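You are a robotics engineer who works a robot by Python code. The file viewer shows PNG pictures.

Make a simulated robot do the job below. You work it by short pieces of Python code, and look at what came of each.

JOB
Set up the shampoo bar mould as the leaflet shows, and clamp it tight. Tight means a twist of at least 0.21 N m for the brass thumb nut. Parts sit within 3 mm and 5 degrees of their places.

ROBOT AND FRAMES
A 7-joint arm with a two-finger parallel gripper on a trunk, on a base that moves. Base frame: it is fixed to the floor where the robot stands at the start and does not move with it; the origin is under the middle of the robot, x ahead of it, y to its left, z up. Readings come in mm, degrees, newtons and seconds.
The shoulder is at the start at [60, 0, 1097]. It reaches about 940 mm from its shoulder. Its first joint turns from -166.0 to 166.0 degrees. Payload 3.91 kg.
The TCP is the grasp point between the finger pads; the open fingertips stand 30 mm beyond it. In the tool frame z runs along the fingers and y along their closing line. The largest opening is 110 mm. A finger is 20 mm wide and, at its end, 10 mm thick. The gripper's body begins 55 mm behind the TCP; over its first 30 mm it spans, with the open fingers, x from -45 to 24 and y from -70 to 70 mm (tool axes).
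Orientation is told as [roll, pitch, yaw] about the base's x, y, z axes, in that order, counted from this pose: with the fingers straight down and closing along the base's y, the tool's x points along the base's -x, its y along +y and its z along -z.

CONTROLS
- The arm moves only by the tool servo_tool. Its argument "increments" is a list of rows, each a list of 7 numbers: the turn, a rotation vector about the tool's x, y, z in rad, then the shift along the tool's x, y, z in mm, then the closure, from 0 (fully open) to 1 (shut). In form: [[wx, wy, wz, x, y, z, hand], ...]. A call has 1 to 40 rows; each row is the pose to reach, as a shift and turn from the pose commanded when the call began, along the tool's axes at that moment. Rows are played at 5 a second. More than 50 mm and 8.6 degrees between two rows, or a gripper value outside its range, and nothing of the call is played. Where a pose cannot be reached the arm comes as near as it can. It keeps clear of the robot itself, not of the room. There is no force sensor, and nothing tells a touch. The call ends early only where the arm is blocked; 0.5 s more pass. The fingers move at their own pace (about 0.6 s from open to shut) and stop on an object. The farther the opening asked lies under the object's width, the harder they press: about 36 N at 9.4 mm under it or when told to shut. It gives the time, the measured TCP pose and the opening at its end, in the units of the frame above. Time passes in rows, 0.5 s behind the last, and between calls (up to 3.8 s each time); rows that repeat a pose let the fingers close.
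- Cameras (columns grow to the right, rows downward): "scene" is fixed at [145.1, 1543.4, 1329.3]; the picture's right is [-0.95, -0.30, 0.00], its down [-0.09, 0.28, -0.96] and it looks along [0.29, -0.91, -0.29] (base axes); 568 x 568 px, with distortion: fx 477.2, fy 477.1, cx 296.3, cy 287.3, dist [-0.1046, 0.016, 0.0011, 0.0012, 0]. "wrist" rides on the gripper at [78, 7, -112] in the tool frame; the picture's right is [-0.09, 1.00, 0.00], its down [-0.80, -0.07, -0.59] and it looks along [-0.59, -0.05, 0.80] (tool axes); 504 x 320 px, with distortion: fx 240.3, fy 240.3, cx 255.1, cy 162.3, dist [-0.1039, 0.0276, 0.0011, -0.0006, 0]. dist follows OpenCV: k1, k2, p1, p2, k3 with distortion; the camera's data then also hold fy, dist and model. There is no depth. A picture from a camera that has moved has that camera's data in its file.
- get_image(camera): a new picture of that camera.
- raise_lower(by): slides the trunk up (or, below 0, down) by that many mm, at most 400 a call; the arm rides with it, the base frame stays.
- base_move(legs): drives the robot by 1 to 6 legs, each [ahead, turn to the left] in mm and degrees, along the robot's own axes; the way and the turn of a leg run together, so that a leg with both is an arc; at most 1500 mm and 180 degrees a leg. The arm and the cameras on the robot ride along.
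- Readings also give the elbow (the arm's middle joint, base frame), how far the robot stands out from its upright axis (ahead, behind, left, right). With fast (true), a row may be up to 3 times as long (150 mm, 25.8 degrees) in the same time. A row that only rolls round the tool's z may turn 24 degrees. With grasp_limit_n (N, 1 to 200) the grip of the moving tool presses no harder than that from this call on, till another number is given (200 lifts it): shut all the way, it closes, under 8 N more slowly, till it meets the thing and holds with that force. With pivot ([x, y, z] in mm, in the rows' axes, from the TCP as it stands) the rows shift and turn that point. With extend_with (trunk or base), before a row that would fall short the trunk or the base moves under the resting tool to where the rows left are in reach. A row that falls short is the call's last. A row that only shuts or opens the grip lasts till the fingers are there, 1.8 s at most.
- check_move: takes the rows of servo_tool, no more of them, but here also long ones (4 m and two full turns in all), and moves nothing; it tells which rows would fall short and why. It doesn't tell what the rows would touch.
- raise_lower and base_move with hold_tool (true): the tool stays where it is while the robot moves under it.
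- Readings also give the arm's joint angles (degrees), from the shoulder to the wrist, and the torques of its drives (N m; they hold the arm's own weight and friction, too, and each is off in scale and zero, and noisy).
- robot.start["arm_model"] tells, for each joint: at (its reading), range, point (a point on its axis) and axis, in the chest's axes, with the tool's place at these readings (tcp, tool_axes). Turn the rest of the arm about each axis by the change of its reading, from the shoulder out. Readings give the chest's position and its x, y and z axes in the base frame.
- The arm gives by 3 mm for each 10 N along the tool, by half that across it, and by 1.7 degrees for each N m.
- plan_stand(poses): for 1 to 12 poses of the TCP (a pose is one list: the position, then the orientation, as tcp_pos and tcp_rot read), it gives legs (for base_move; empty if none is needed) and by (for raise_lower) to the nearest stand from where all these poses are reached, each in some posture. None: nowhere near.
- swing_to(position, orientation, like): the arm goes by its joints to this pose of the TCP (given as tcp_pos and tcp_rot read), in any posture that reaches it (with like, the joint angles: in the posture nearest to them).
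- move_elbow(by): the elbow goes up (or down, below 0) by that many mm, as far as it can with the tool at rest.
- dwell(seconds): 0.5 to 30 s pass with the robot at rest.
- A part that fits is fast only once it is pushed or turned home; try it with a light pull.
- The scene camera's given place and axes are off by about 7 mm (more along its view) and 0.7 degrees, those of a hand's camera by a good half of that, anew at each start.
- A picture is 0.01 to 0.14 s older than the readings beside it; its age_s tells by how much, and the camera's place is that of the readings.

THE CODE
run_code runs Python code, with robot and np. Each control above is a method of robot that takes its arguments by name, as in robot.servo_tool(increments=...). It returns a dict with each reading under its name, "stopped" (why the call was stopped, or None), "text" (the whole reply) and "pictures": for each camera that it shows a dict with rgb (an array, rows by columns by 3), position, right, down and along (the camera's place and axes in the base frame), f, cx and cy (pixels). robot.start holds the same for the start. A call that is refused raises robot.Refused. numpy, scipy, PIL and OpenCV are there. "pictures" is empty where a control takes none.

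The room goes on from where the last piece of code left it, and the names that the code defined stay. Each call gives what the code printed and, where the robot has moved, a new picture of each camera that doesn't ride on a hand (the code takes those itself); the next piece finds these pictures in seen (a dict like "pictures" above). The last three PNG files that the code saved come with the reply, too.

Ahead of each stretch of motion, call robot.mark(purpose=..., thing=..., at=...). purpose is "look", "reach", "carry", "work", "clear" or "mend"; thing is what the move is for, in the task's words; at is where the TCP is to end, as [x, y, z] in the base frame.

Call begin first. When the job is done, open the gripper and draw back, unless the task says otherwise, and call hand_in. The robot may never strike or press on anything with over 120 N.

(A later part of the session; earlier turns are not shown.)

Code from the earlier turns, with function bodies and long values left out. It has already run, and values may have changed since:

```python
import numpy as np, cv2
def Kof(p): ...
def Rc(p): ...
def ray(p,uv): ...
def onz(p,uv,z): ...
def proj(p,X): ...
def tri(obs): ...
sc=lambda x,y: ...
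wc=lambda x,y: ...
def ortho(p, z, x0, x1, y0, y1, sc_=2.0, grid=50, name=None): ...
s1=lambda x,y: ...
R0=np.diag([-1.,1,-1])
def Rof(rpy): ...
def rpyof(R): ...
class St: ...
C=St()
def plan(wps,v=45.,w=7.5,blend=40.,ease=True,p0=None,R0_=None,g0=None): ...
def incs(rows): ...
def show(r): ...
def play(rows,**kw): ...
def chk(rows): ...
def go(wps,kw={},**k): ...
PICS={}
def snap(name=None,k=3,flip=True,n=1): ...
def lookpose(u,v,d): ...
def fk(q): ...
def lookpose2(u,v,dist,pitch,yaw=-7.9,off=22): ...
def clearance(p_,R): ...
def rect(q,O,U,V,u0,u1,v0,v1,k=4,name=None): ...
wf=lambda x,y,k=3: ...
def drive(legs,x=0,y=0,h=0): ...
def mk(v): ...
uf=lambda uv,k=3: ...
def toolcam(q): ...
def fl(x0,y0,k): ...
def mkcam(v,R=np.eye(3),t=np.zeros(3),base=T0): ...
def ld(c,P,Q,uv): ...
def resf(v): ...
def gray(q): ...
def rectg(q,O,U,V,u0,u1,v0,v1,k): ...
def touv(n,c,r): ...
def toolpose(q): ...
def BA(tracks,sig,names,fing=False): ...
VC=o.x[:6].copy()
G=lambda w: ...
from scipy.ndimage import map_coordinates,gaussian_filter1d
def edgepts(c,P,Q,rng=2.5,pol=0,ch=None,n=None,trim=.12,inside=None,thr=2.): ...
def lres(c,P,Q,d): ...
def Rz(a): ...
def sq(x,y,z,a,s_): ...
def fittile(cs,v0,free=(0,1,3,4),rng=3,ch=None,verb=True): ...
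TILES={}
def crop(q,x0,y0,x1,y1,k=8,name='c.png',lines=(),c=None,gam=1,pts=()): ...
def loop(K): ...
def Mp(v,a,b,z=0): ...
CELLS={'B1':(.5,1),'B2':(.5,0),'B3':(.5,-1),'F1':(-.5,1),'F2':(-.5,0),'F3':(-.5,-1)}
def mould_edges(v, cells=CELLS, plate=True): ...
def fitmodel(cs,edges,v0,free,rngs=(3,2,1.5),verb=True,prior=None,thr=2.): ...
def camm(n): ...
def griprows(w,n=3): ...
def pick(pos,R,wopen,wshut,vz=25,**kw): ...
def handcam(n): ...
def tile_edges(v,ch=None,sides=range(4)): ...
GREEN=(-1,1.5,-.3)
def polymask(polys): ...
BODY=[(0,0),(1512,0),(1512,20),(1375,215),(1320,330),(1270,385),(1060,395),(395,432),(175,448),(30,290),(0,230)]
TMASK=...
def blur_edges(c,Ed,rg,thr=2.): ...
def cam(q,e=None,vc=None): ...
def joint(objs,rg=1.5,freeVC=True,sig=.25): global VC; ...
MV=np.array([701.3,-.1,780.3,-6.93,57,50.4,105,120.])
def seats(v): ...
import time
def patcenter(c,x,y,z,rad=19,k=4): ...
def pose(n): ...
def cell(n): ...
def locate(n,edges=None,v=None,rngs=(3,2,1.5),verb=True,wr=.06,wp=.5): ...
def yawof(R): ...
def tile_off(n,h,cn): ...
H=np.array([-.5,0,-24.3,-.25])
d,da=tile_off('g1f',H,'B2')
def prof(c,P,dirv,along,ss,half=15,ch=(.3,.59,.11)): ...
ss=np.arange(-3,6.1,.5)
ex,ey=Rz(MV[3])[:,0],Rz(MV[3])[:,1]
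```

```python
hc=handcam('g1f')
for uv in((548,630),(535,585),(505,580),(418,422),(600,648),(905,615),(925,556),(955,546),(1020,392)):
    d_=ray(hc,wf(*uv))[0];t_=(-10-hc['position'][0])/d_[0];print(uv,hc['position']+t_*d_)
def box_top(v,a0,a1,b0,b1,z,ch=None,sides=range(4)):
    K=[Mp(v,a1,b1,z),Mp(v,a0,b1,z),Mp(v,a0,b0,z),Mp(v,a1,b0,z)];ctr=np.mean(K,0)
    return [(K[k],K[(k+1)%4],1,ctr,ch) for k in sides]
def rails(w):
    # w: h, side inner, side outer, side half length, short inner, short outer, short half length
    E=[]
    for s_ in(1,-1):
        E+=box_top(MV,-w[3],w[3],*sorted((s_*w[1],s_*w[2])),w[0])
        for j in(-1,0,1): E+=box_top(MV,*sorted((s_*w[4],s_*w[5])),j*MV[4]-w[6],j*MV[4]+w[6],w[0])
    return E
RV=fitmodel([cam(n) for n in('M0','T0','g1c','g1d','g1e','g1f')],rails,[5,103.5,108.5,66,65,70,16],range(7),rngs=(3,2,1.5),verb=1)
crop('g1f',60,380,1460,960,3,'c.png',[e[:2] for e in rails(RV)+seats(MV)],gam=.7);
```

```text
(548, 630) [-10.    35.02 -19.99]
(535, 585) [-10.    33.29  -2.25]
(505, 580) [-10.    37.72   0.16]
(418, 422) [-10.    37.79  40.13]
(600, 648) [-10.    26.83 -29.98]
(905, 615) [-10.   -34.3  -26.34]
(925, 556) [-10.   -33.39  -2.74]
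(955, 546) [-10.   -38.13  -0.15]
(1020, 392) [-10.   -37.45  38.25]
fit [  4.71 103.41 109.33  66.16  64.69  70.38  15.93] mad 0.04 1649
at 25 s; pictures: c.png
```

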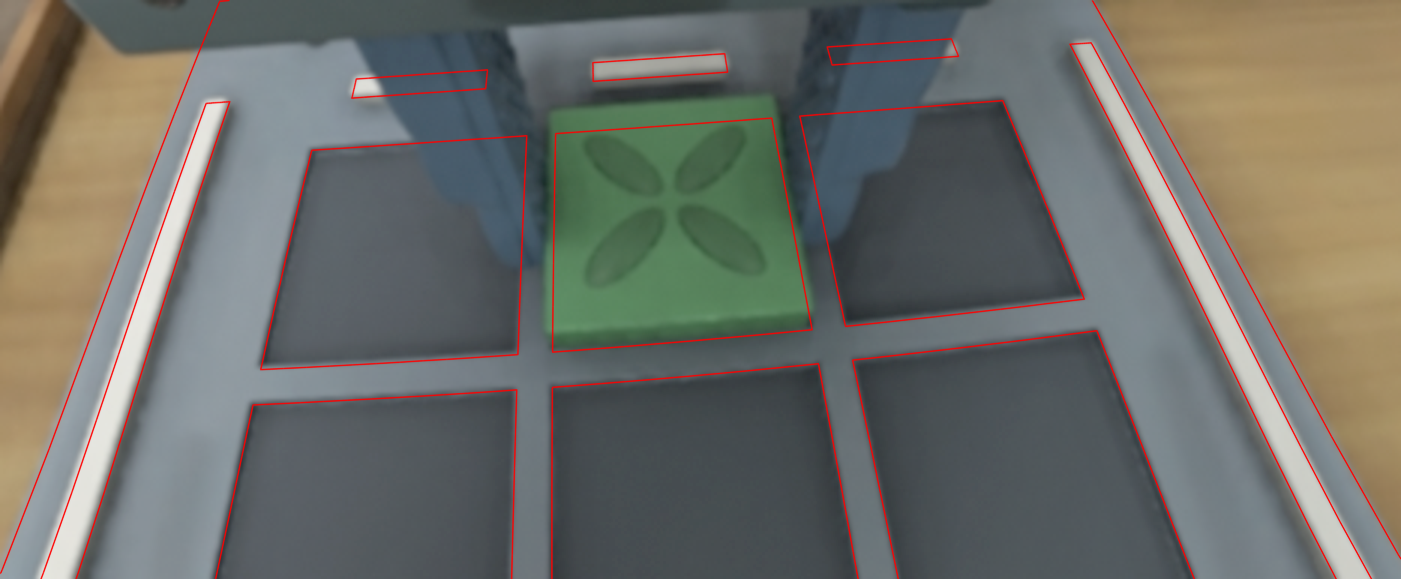

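```python
def mould_all(v): return seats(v)+rails(RV)
def release(w,up=1.0,n=2):
    p_=C.p+[0,0,up];return [(p_,C.R,G(w))]*n
def after(rows,wps,**k):
    p_,R,g=rows[-1];return rows+plan(wps,p0=p_,R0_=R,g0=g,**k)
robot.mark(purpose='clear',thing='green pattern tile',at=(C.p+[0,0,60]).tolist())
rows=after(release(56,1.5),[(C.p+[0,0,22],None,None,20)],ease=False)
t_=TILES['P1'];Rp=Rof([0,0,t_[3]-90])
rows=release(56,1.5)
rows=after(rows,[(C.p+[0,0,25],None,None,25),(C.p+[5,15,88],Rof([0,0,-15]),None),([835,240,900],Rof([0,0,-80]),G(60)),([t_[0],t_[1],868],Rp,G(60))])
print(len(rows));chk(rows)
def play2(rows,k,**mk):
    pass
robot.mark(purpose='reach',thing='pink pattern tile',at=[t_[0],t_[1],801])
play(rows)
q=snap('p1a',n=3)
```

```text
18
every row is in reach
t 29.0 tcp [866.5, 298.5, 867.8] [-0.1, 0.1, -99.0] w 59.6 | err [ 0.44  0.35 -0.2 ] [ 0.11  0.08 -0.14] stopped None
  q [-15.8, 46.6, -24.3, 103.0, 29.9, 37.0, 65.8] tq [0.01, -19.06, -2.91, -5.46, -0.16, 0.0, -0.06] chest [297.9, 389.7, 1097.1]
at 29 s; pictures: scene, p1a.png
```

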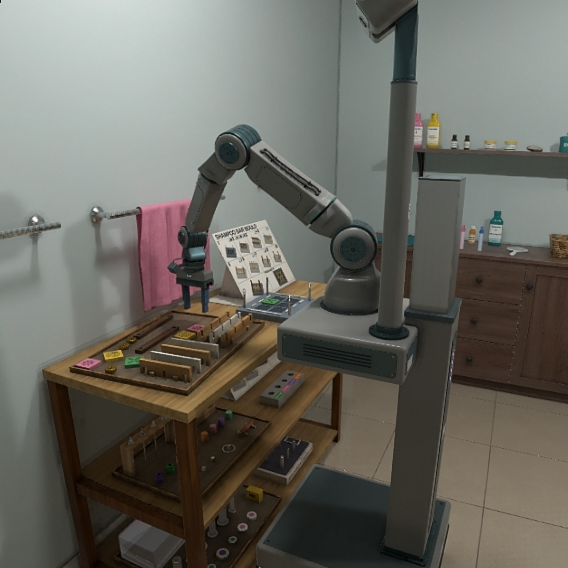

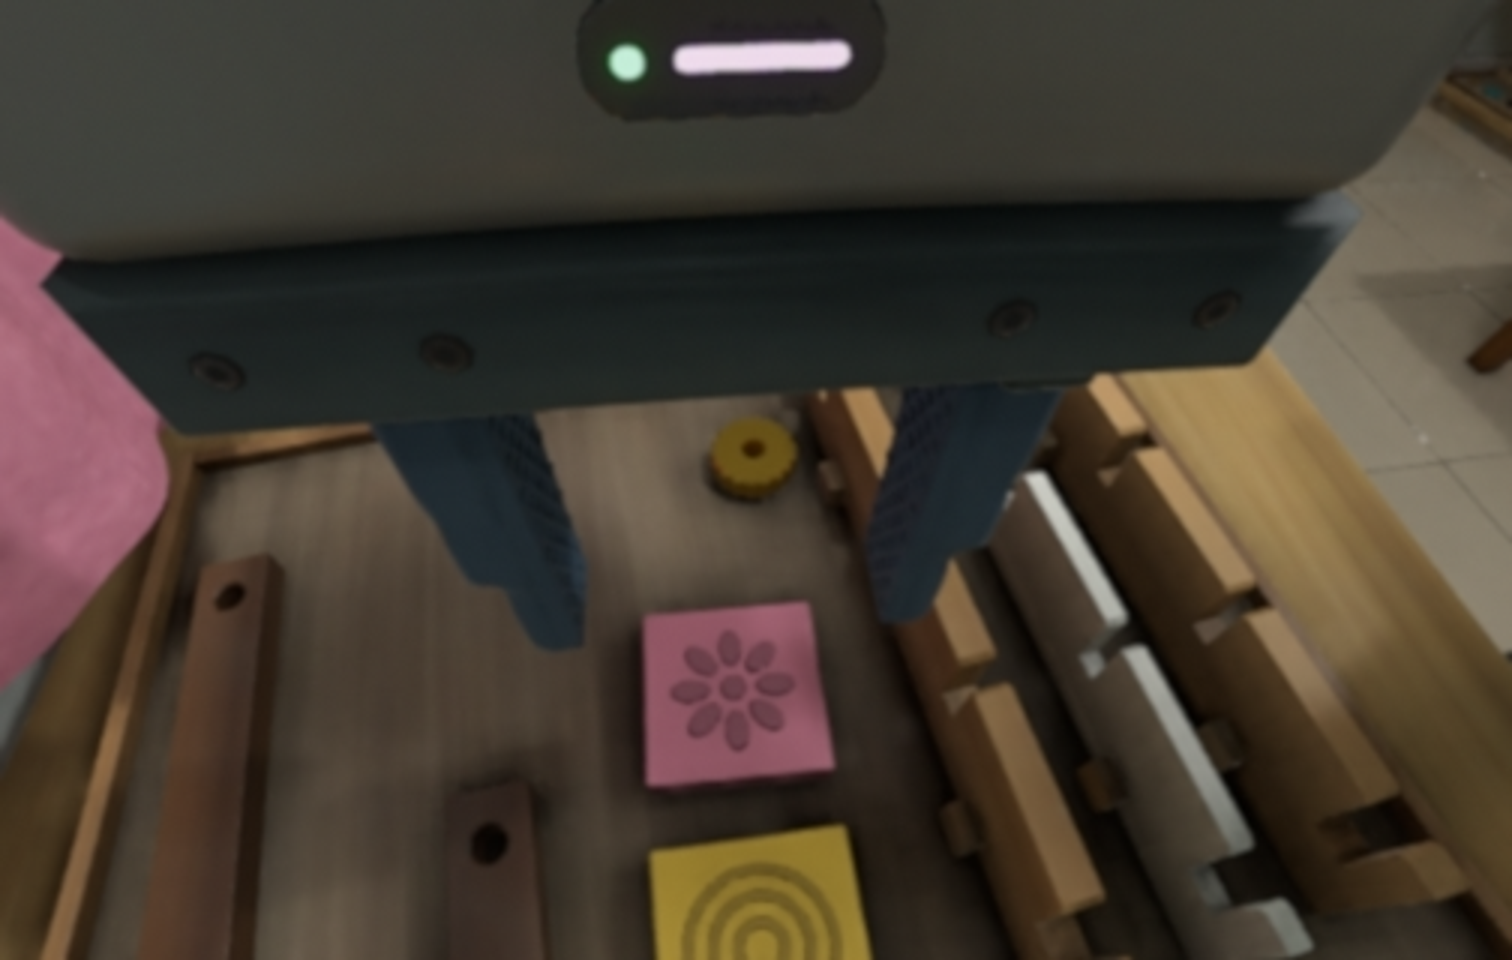

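```python
PICS['p1a']['mask']=polymask([BODY])
c=cam('p1a')
print(TILES['P1'],TILES['Y1'])
v=fitmodel([c],tile_edges,TILES['P1'],(0,1,3,4),rngs=(4,3,2,1.5),verb=2)
vy=fitmodel([c],tile_edges,TILES['Y1'],(0,1,3),rngs=(4,3,2,1.5),verb=2)
for z in(805,815):print(z,onz(c,[wf(975,690),wf(1062,905),wf(838,392),wf(1008,685)],z))
print(onz(c,[wf(1010,940),wf(870,570),wf(943,808)],765.5))
```

```text
[866.06 298.15 775.8   -8.86  49.42] [874.52 361.93 775.88  -6.53  49.51]
fit [864.83 298.06 775.8   -8.6   49.49] mad 0.1 85
[(0, 0, 23, -0.07), (0, 1, 21, 0.16), (0, 2, 20, -0.09), (0, 3, 21, 0.09)]
fit [873.31 361.92 775.88  -6.35  49.51] mad 0.09 55
[(0, 1, 18, 0.16), (0, 2, 24, 0.01), (0, 3, 13, 0.22)]
805 [[810.77 323.67 805.  ]
 [812.05 371.93 805.  ]
 [811.98 223.27 805.  ]
 [802.39 324.67 805.  ]]
815 [[814.89 326.27 815.  ]
 [816.09 371.66 815.  ]
 [816.03 231.86 815.  ]
 [807.01 327.22 815.  ]]
[[812.59 376.53 765.5 ]
 [811.16 266.97 765.5 ]
 [816.8  342.   765.5 ]]
at 29 s; pictures: none, as the robot has not moved
```

```python
TILES['P1b']=v.copy()
pick([v[0]-.3,v[1]-.3,801.8],Rof([0,0,v[3]-90]),59,39)
snap('p1b',n=3);PICS['p1b']['mask']=polymask([BODY])
def inhand(n,tv,ref=None):
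    """tile pose in the hand, from the picture taken at the grasp"""
    R,t=pose(n);z=(R0@R.T@(tv[:3]-t))
    pc=patcenter(handcam(n),z[0],0,z[2]);print('kin',z,'pattern',pc)
    hc=handcam(n);hc['mask']=None
    e=fitmodel([hc],lambda v:tile_edges(v,None,(0,1,2,3)),[pc[0],pc[1],z[2],0,49.45],(0,1,3,4),verb=2)
    return z,pc,e
z,pc,e=inhand('p1b',v)
print(fitmodel([cam('p1b')],tile_edges,vy,(0,1,2,3),verb=2))
```

```text
t 31.0 tcp [863.0, 299.9, 803.2] [-0.2, 0.1, -98.4] w 48.1 | err [-1.53  2.14  1.4 ] [0.13 0.18 0.2 ] stopped None
  q [-12.8, 53.6, -20.0, 101.9, 32.9, 30.5, 62.9] tq [0.07, -19.87, -2.57, -5.04, 0.02, 0.04, -0.09] chest [297.9, 389.6, 1097.1]
kin [  2.28   2.54 -26.82] pattern [  1.97   0.04 -26.82]
fit [  1.95  -0.07 -26.82  -0.23  49.23] mad 0.17 109
[(0, 0, 27, -0.11), (0, 1, 33, 0.02), (0, 2, 23, -0.18), (0, 3, 26, 0.01)]
fit [872.89 362.35 775.88  -6.55  49.51] mad 0.04 84
[(0, 1, 28, 0.0), (0, 2, 35, 0.02), (0, 3, 21, 0.01)]
[872.89 362.35 775.88  -6.55  49.51]
at 31 s; pictures: scene, p1b.png
```

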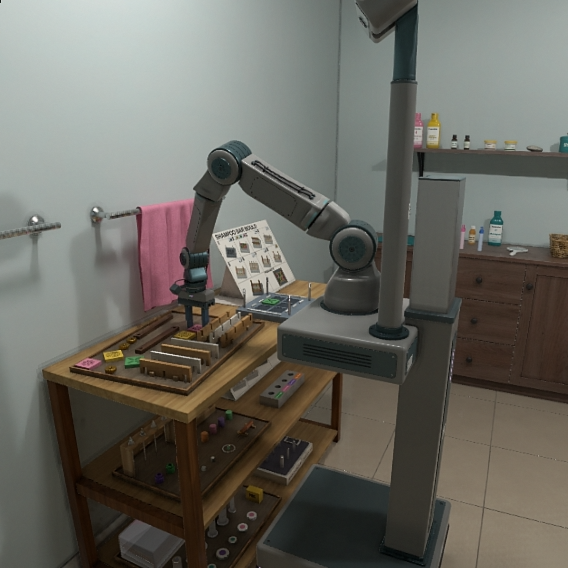

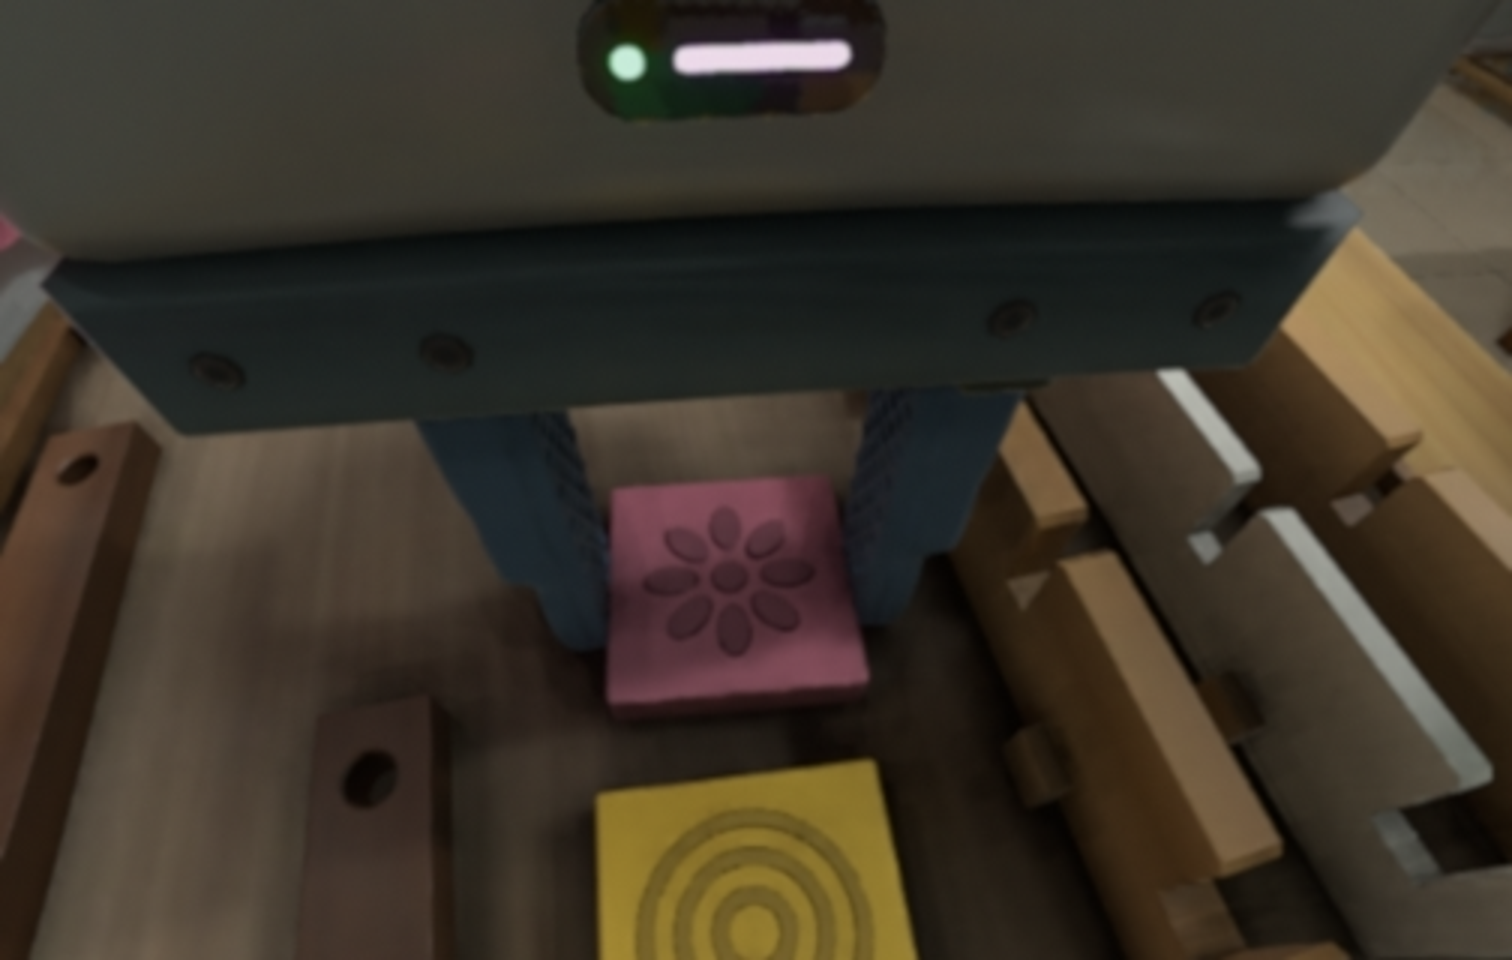

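```python
H=np.array([1.9,0,-26.9,-.25])
def place_pose(cn,H,yaw,top):
    R=Rof([0,0,yaw-H[3]]);return cell(cn)+[0,0,top]-R@R0@H[:3],R
p_,R=place_pose('B1',H,MV[3]-90,15.5);print(p_)
robot.mark(purpose='carry',thing='pink pattern tile',at=(p_-[0,0,6.5]).tolist())
go([(C.p+[0,0,30],None,None,25),(C.p+[-5,-15,100],None,None),([p_[0]+8,p_[1]+25,905],R,None),(p_+[0,0,50],R,None),(p_,R,None,22)])
snap('p1c',n=3);PICS['p1c']['mask']=TMASK
locate('p1c',mould_all);print(patcenter(handcam('p1c'),2,0,H[2]));d,da=tile_off('p1c',H,'B1')
```

```text
[736.9   54.8  822.56]
t 34.0 tcp [736.2, 54.9, 823.3] [-0.1, -0.2, -96.7] w 48.1 | err [-0.7   0.1   0.74] [-0.19  0.12 -0.08] stopped None
  q [18.1, 50.2, -20.5, 105.1, 31.7, 30.3, 30.1] tq [0.02, -19.64, -2.81, -5.38, 0.02, -0.01, -0.09] chest [297.9, 389.4, 1097.3]
p1c e [ 2.44  0.22 -0.37 -0.02 -0.04  0.02] sd [0.07 0.07 0.09] edges 21 cost 24.4 | true-cmd [1.66 1.33 0.14] [-0.18  0.05 -0.13]
[  2.06   0.02 -26.9 ]
tile - seat (mould axes) [1.47 1.43] top above rim 15.65 yaw -0.13
at 34 s; pictures: scene, p1c.png
```

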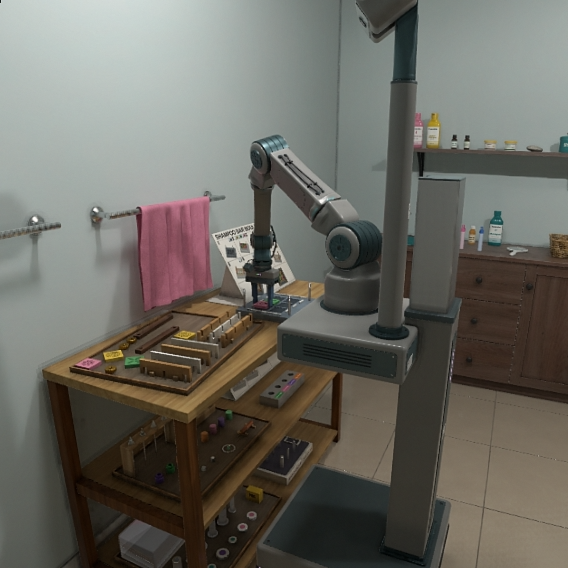

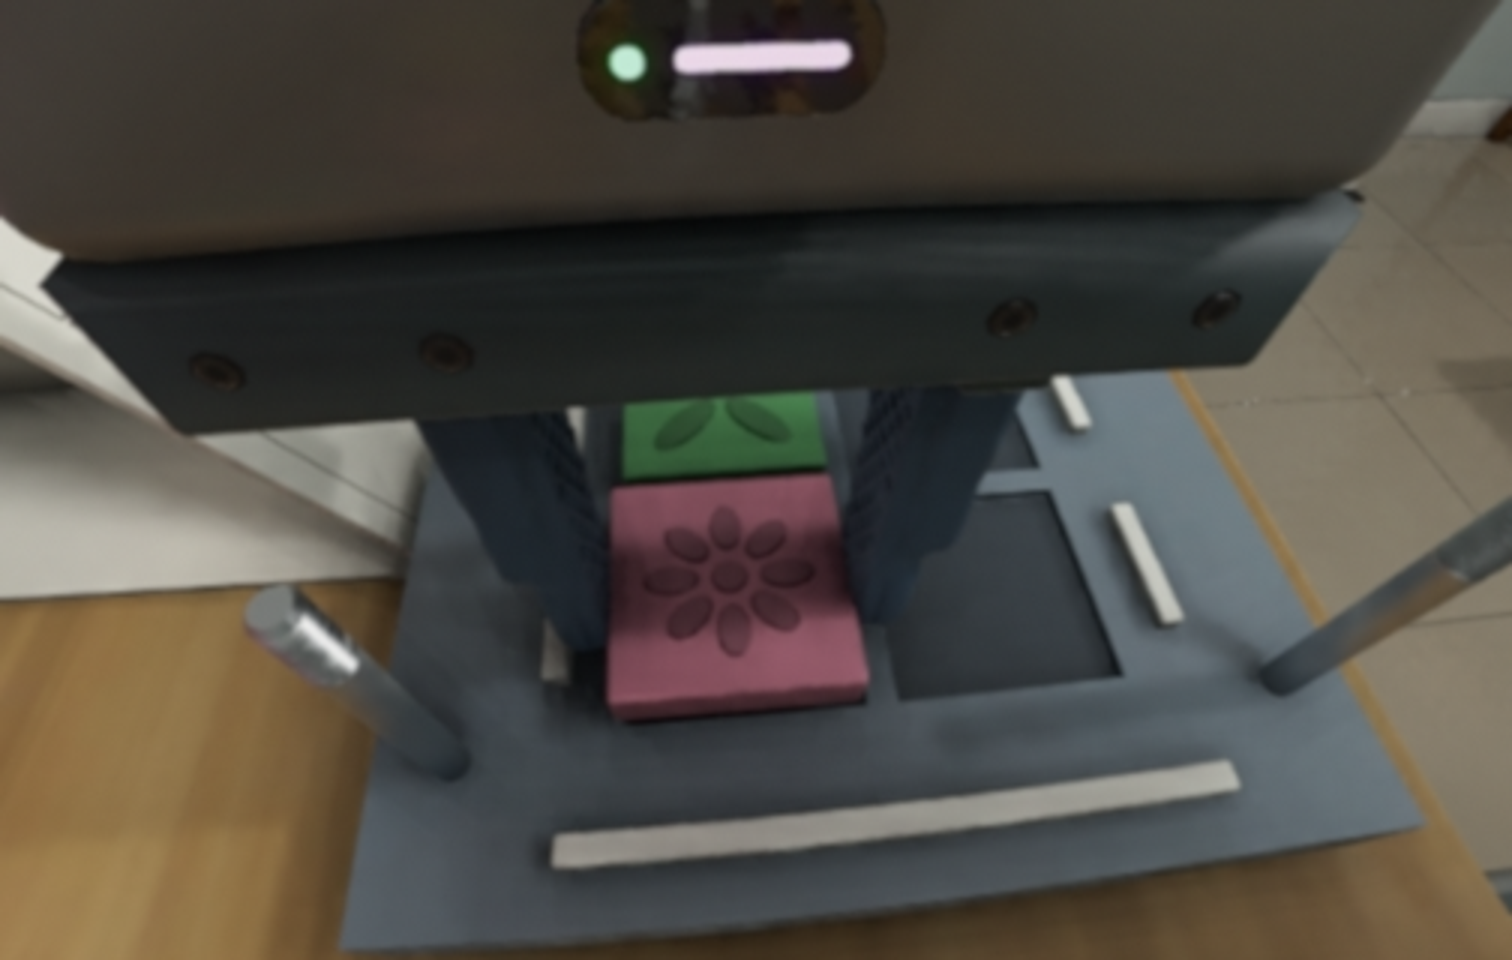

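```python
def mould_rails(w):
    v=w[:8];r_=w[8:];E=mould_edges(v)
    for s_ in(1,-1):
        E+=box_top(v,-r_[3],r_[3],*sorted((s_*r_[1],s_*r_[2])),r_[0])
        for j in(-1,0,1): E+=box_top(v,*sorted((s_*r_[4],s_*r_[5])),j*v[4]-r_[6],j*v[4]+r_[6],r_[0])
    return E
MR=np.r_[MV,RV]
PICS['p1b']['mask']=polymask([BODY,[(560,400),(900,380),(900,730),(560,730)]])
OB=[dict(name='mould',f=mould_rails,v=MR,free=range(15),pics=['M0','T0','g1c','g1f','p1c']),
    dict(name='P1',f=tile_edges,v=TILES['P1'],free=range(5),pics=['T0','g1a','g1b','p1a']),
    dict(name='Y1',f=tile_edges,v=TILES['Y1'],free=range(5),pics=['T0','g1a','g1b','p1a','p1b'])]
VCold=VC.copy();t0=time.time();joint(OB,2.5);print(time.time()-t0)
MV=MR[:8].copy();RV=MR[8:].copy()
for n in('g1f','p1b','p1c'): print(n,patcenter(handcam(n),0,0,-24.3 if n=='g1f' else -26.9))
```

```text
VC [-4.06  2.89  9.74 -0.31 -0.29  0.06] [0.23 0.29 0.47 0.05 0.05 0.06] [  69.7     3.96 -105.39] cost 110.5 3909
   M0 [-0.1   0.26 -0.14  0.   -0.02 -0.  ]
   T0 [-0.13  0.3   0.16  0.01  0.02 -0.03]
   g1a [-0.18  0.37  0.19  0.01  0.01  0.01]
   g1b [-0.18 -0.65  0.02 -0.01  0.    0.01]
   g1c [ 0.17 -0.11  0.54 -0.02  0.    0.01]
   g1f [-0.76  0.05 -0.46 -0.03  0.01  0.02]
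   p1a [ 0.16 -0.02 -0.21 -0.01 -0.01  0.  ]
   p1b [-0.04 -0.32  0.08 -0.    0.   -0.  ]
   p1c [ 1.06  0.11 -0.18 -0.01 -0.03  0.  ]
mould [700.59   0.12 780.95  -6.87  57.08  50.49 105.35 120.21   4.73 103.24 109.13  66.06  64.69  70.2   15.93] [0.25 0.25 0.55 0.08 0.08 0.08 0.17 0.17 0.08 0.15 0.16 0.11 0.11 0.11 0.05]
P1 [865.47 298.44 776.    -8.82  49.48] [0.26 0.22 0.67 0.18 0.15]
Y1 [873.95 362.35 776.05  -6.49  49.64] [0.3  0.28 0.66 0.2  0.15]
7.077792167663574
g1f [ -0.59   0.35 -24.3 ]
p1b [  1.74   0.37 -26.9 ]
p1c [  1.78   0.35 -26.9 ]
at 34 s; pictures: none, as the robot has not moved
```

```python
z,pc,e=inhand('p1b',TILES['P1'])
H=np.array([pc[0]-.1,pc[1],z[2],-.25]);print(H)
locate('p1c',mould_all);d,da=tile_off('p1c',H,'B1')
c=cam('p1c');c['mask']=polymask([BODY,[(540,482),(900,465),(900,730),(540,730)]])
g=cell('B2');fitmodel([c],lambda v:tile_edges(v,GREEN),[g[0],g[1],g[2]+9,MV[3],49.3],(0,1,2,3),verb=2);print(g)
L=loop(sq(g[0],g[1],g[2]+8.5,MV[3],49.45))
crop('p1c',520,360,920,760,9,'c.png',L+[e[:2] for e in seats(MV)[:24]],gam=.6);
```

```text
kin [  1.49   3.11 -26.7 ] pattern [  1.63   0.37 -26.7 ]
fit [  1.6    0.26 -26.7   -0.24  49.31] mad 0.17 109
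[(0, 0, 27, -0.11), (0, 1, 33, 0.02), (0, 2, 23, -0.19), (0, 3, 26, 0.01)]
[  1.53   0.37 -26.7   -0.25]
p1c e [ 1.09  0.13 -0.19 -0.01 -0.02  0.01] sd [0.07 0.06 0.09] edges 21 cost 11.7 | true-cmd [0.31 1.23 0.32] [-0.18  0.07 -0.14]
tile - seat (mould axes) [1.48 1.2 ] top above rim 15.24 yaw -0.14
fit [729.26  -1.46 789.62  -6.49  49.3 ] mad 0.07 17
[(0, 0, 4, 0.0), (0, 1, 6, -0.04), (0, 3, 7, -0.0)]
[728.93  -3.3  780.95]
at 34 s; pictures: c.png
```

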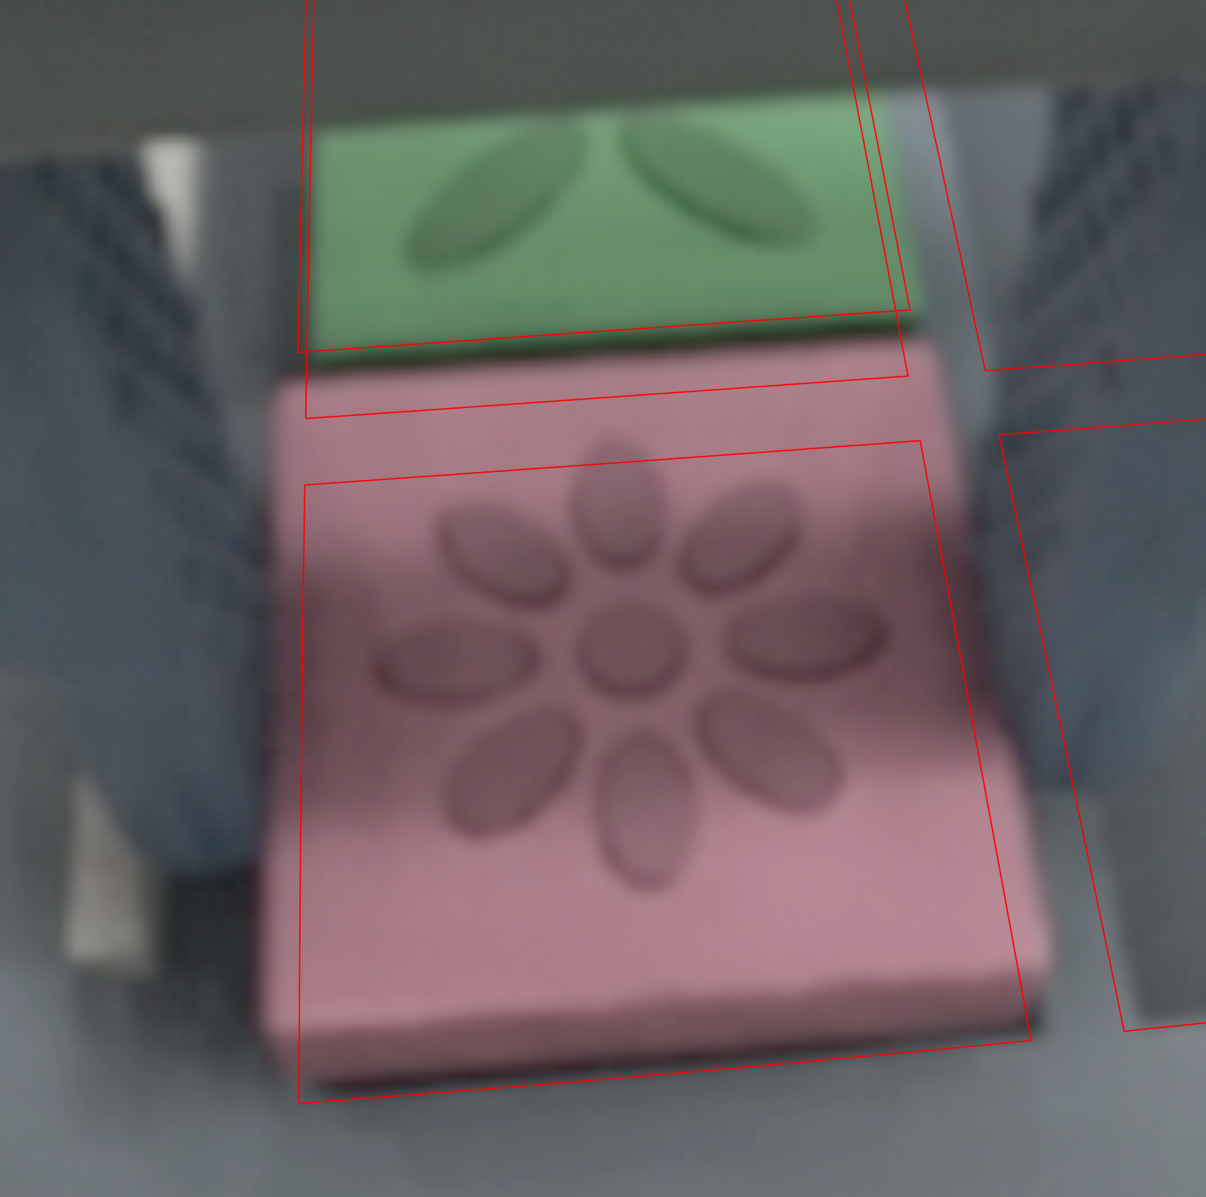

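```python
_crop=crop
def crop(q,*a,**k):
    if k.get('c') is None: k['c']=cam(q)
    return _crop(q,*a,**k)
crop('p1c',520,360,1160,760,7,'c.png',L+[e[:2] for e in seats(MV)[:24]],gam=.6);
c=cam('p1c');c['mask']=polymask([BODY])
ex,ey=Rz(MV[3])[:,0],Rz(MV[3])[:,1]
ss=np.arange(-3,5.1,.5);print(ss)
for x_ in(-16,0,16): print(prof(c,g+[0,0,8.5]+ey*24.72+ex*x_,ey,ex,ss,6,ch=(0,1,0)).round(0))
print(prof(c,g+[0,0,8.5]+ey*12+ex*24.72,ex,ey,ss,6,ch=(-1,1,0)).round(0))
print(prof(c,g+[0,0,8.5]+ey*12-ex*24.72,-ex,ey,ss,6,ch=(-1,1,0)).round(0))
```

```text
[-3.  -2.5 -2.  -1.5 -1.  -0.5  0.   0.5  1.   1.5  2.   2.5  3.   3.5  4.   4.5  5. ]
[93. 92. 91. 89. 86. 81. 73. 61. 46. 33. 24. 25. 32. 46. 60. 71. 78.]
[92. 90. 89. 87. 84. 78. 70. 59. 45. 32. 25. 25. 34. 46. 60. 70. 76.]
[90. 89. 88. 86. 82. 77. 69. 57. 44. 32. 25. 27. 37. 50. 64. 73. 78.]
[42. 41. 40. 38. 34. 29. 22. 16. 10.  7.  5.  4.  4.  4.  4.  4.  4.]
[47. 46. 45. 43. 40. 35. 28. 22. 18. 14. 12. 11. 11. 10. 10. 10.  9.]
at 34 s; pictures: c.png
```

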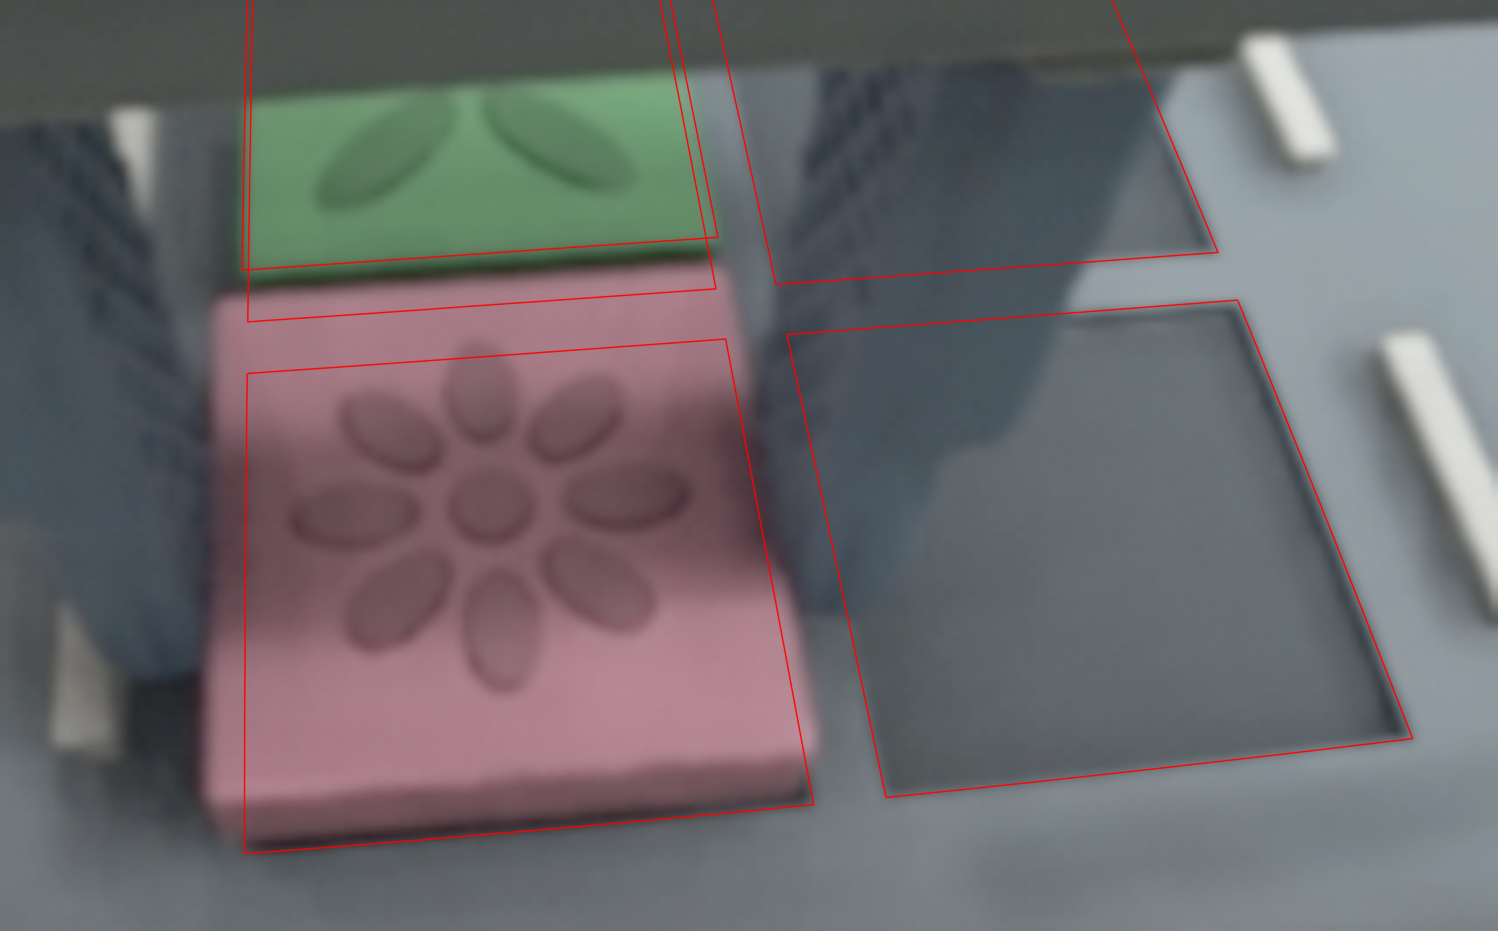

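```python
def step_tile(name,cn,top,v=20):
    global d,da
    go([(C.p-[d[0],d[1],d[2]-top],Rz(-da)@C.R,None,v)])
    snap(name,n=3);PICS[name]['mask']=TMASK
    locate(name,mould_all2);pc=patcenter(handcam(name),H[0],H[1],H[2]);print('in hand',pc);d,da=tile_off(name,H,cn)
FILLED=['B2']
def mould_all2(v):
    return mould_edges(v,[n for n in CELLS if n not in FILLED])+rails(RV)
step_tile('p1d','B1',11.3)
if np.abs(Rz(-MV[3])@d)[:2].max()<.7: step_tile('p1e','B1',7.3,4)
```

```text
t 34.8 tcp [736.0, 52.3, 819.3] [-0.1, -0.2, -96.7] w 48.1 | err [ 0.71 -1.48  0.68] [-0.19  0.12 -0.21] stopped None
  q [18.5, 50.6, -20.2, 105.0, 31.8, 30.0, 29.7] tq [0.88, -20.41, -2.44, -5.11, -0.11, -0.03, -0.15] chest [297.9, 389.3, 1097.3]
p1d e [ 0.51  0.93 -0.19  0.01 -0.04  0.  ] sd [0.06 0.06 0.08] edges 22 cost 12.4 | true-cmd [0.34 0.63 0.42] [-0.17  0.07 -0.25]
in hand [  1.67   0.36 -26.7 ]
tile - seat (mould axes) [ 0.1  -0.59] top above rim 11.41 yaw -0.12
t 35.5 tcp [734.9, 54.0, 816.7] [0.0, -0.2, -96.3] w 48.1 | err [-0.36 -0.38  2.18] [-0.2   0.02  0.07] stopped None
  q [18.7, 50.9, -19.8, 105.0, 31.8, 29.6, 29.3] tq [-0.08, -18.66, -2.54, -4.53, -0.23, 0.25, -0.08] chest [297.9, 389.4, 1097.4]
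p1e e [ 1.45  0.08 -1.09  0.01 -0.01  0.04] sd [0.06 0.05 0.08] edges 20 cost 15.9 | true-cmd [0.13 1.25 1.44] [-0.16 -0.03  0.05]
in hand [  1.68   0.36 -26.7 ]
tile - seat (mould axes) [-0.22  0.6 ] top above rim 8.32 yaw 0.3
at 35 s; pictures: scene, p1d.png, p1e.png
```

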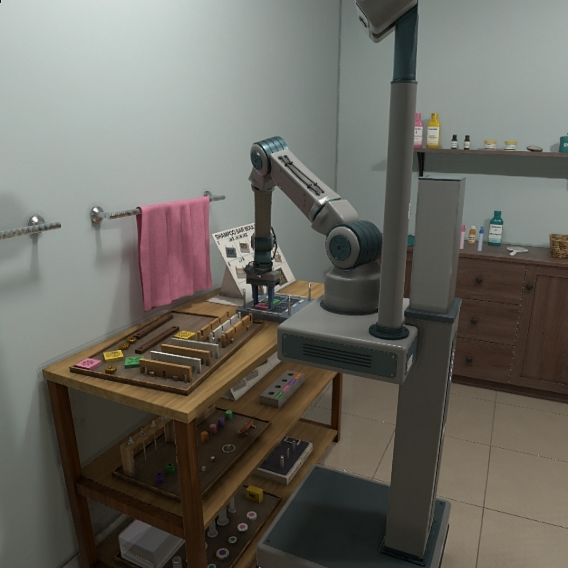

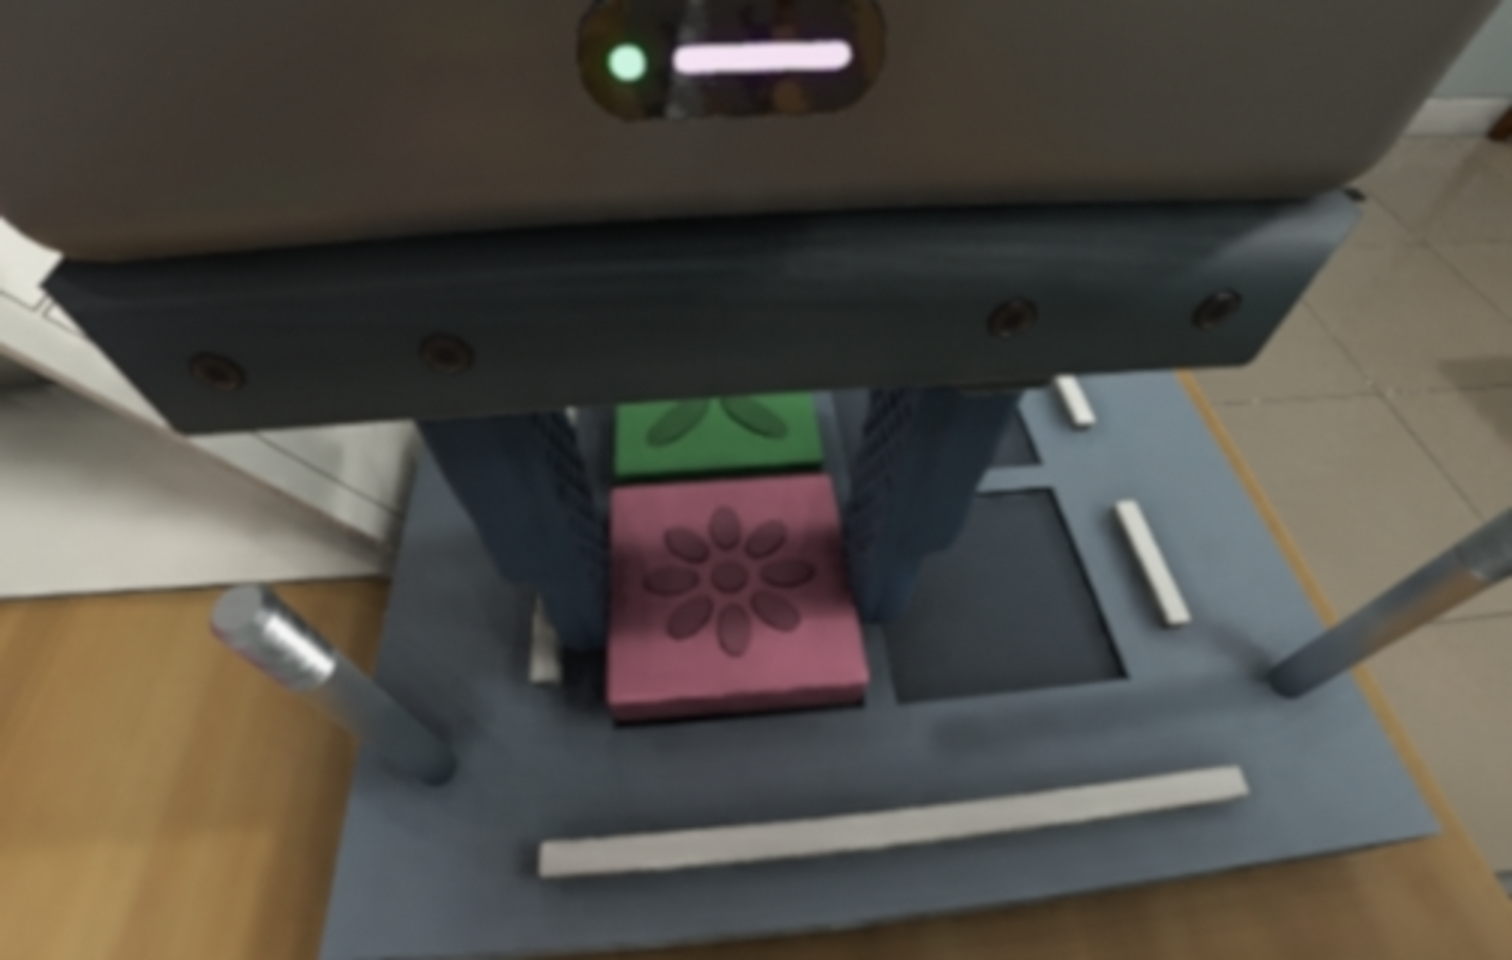

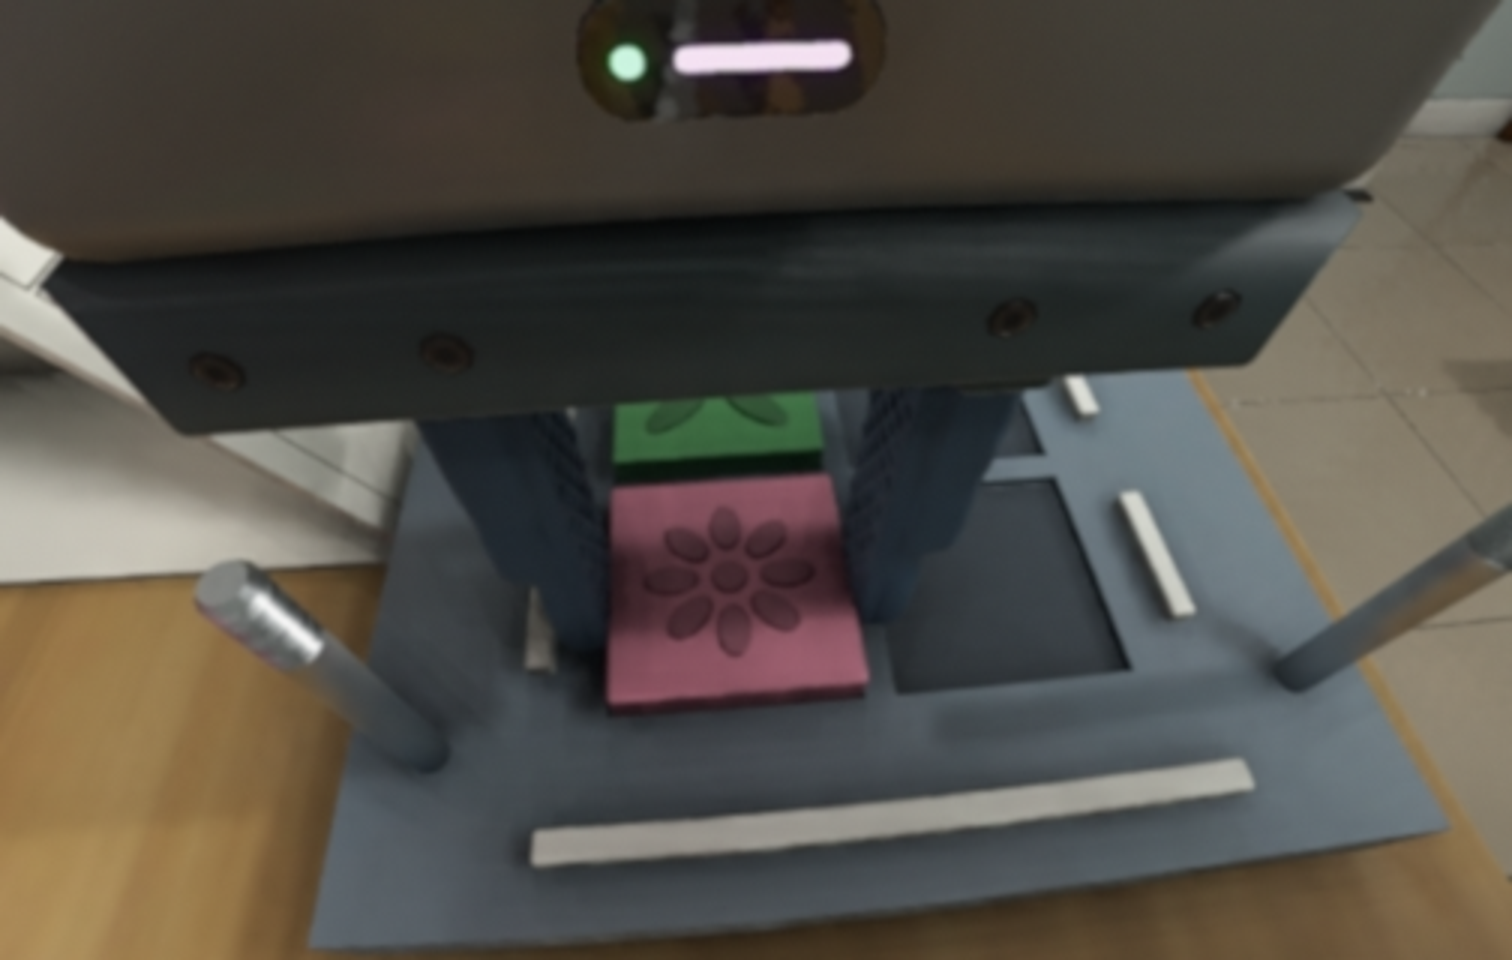

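```python
FILLED.append('B1')
t_=TILES['Y1'];Rp=Rof([0,0,t_[3]-90])
robot.mark(purpose='clear',thing='pink pattern tile',at=(C.p+[0,0,80]).tolist())
rows=after(release(54,1.8),[(C.p+[0,0,25],None,None,25),(C.p+[3,8,85],None,None),([840,290,898],Rp,G(58)),([t_[0],t_[1],850],Rp,G(58)),([t_[0],t_[1],825],Rp,G(58),25)])
robot.mark(purpose='reach',thing='yellow pattern tile',at=[t_[0],t_[1],801])
play(rows)
snap('y1a',n=3);PICS['y1a']['mask']=polymask([BODY])
v=fitmodel([cam('y1a')],tile_edges,t_,(0,1,3,4),rngs=(4,3,2,1.5),verb=2)
R,t=pose('y1a');print('rel',R0@R.T@(v[:3]-t),v[3]-yawof(R))
```

```text
t 39.0 tcp [872.8, 362.0, 824.1] [-0.1, -0.2, -96.4] w 57.4 | err [-1.15 -0.35 -0.9 ] [-0.19  0.12  0.09] stopped None
  q [-21.2, 51.7, -21.8, 101.9, 32.1, 32.9, 68.7] tq [0.84, -19.9, -2.33, -5.18, 0.03, -0.04, -0.14] chest [297.9, 389.6, 1097.3]
fit [873.41 361.77 776.05  -6.71  49.92] mad 0.13 104
[(0, 0, 29, -0.1), (0, 1, 25, 0.25), (0, 2, 25, -0.17), (0, 3, 25, 0.11)]
rel [  0.85   1.54 -48.05] 89.7337496596235
at 39 s; pictures: scene, y1a.png
```

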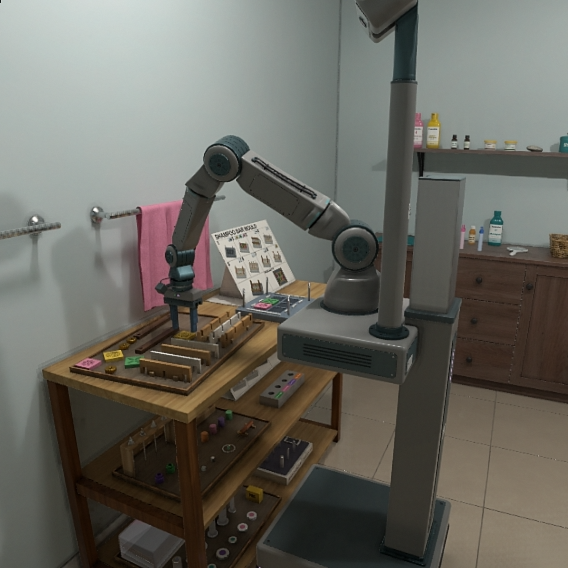

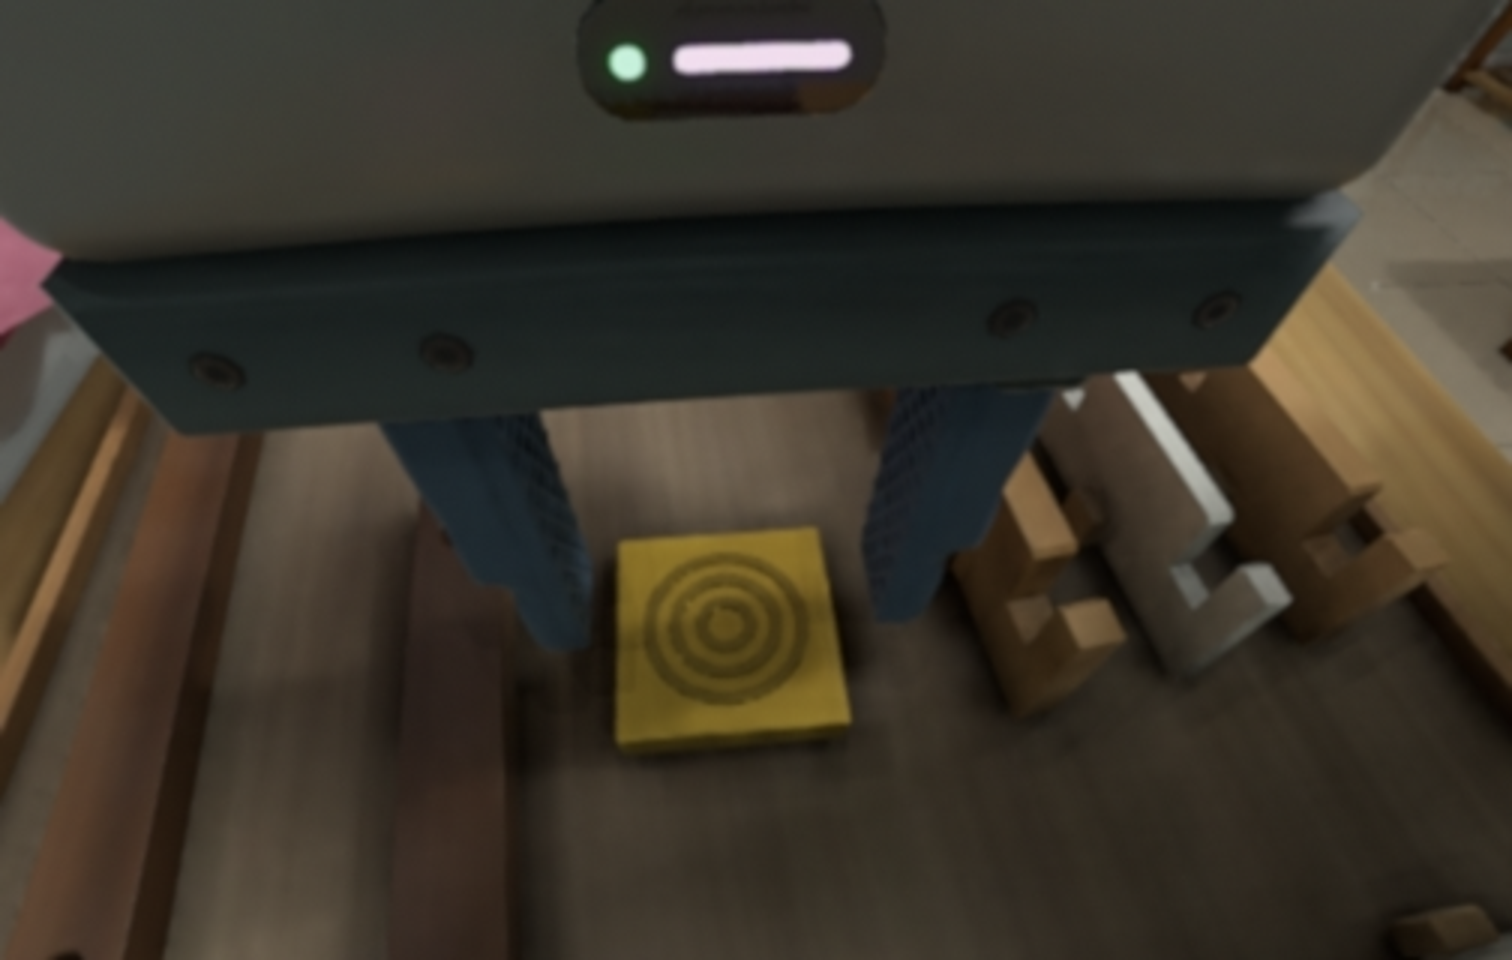

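```python
rel=R0@R.T@(v[:3]-t)
pick(C.p+R@R0@np.array([rel[0]*.6,(rel[1]-.35)*.6,rel[2]+26.3]),C.R,57,39,vz=15)
snap('y1b',n=3);PICS['y1b']['mask']=polymask([BODY])
z,pc,e=inhand('y1b',TILES['Y1'])
assert 47<C.last['grip_width']<50
H=np.array([pc[0]-.1,pc[1],z[2],-.25]);print(H)
```

```text
t 40.6 tcp [874.6, 363.1, 803.3] [-0.1, -0.2, -96.4] w 48.6 | err [0.04 1.41 0.05] [-0.19  0.12  0.09] stopped None
  q [-20.3, 54.2, -20.6, 100.9, 33.0, 31.2, 68.1] tq [0.31, -20.41, -2.44, -5.04, 0.01, 0.01, -0.12] chest [297.9, 389.6, 1097.3]
kin [  1.15   0.73 -26.81] pattern [  1.03   0.38 -26.81]
fit [  0.83   0.23 -26.81  -0.24  49.53] mad 0.14 112
[(0, 0, 27, -0.01), (0, 1, 33, -0.06), (0, 2, 25, -0.02), (0, 3, 27, -0.0)]
[  0.93   0.38 -26.81  -0.25]
at 41 s; pictures: scene, y1b.png
```

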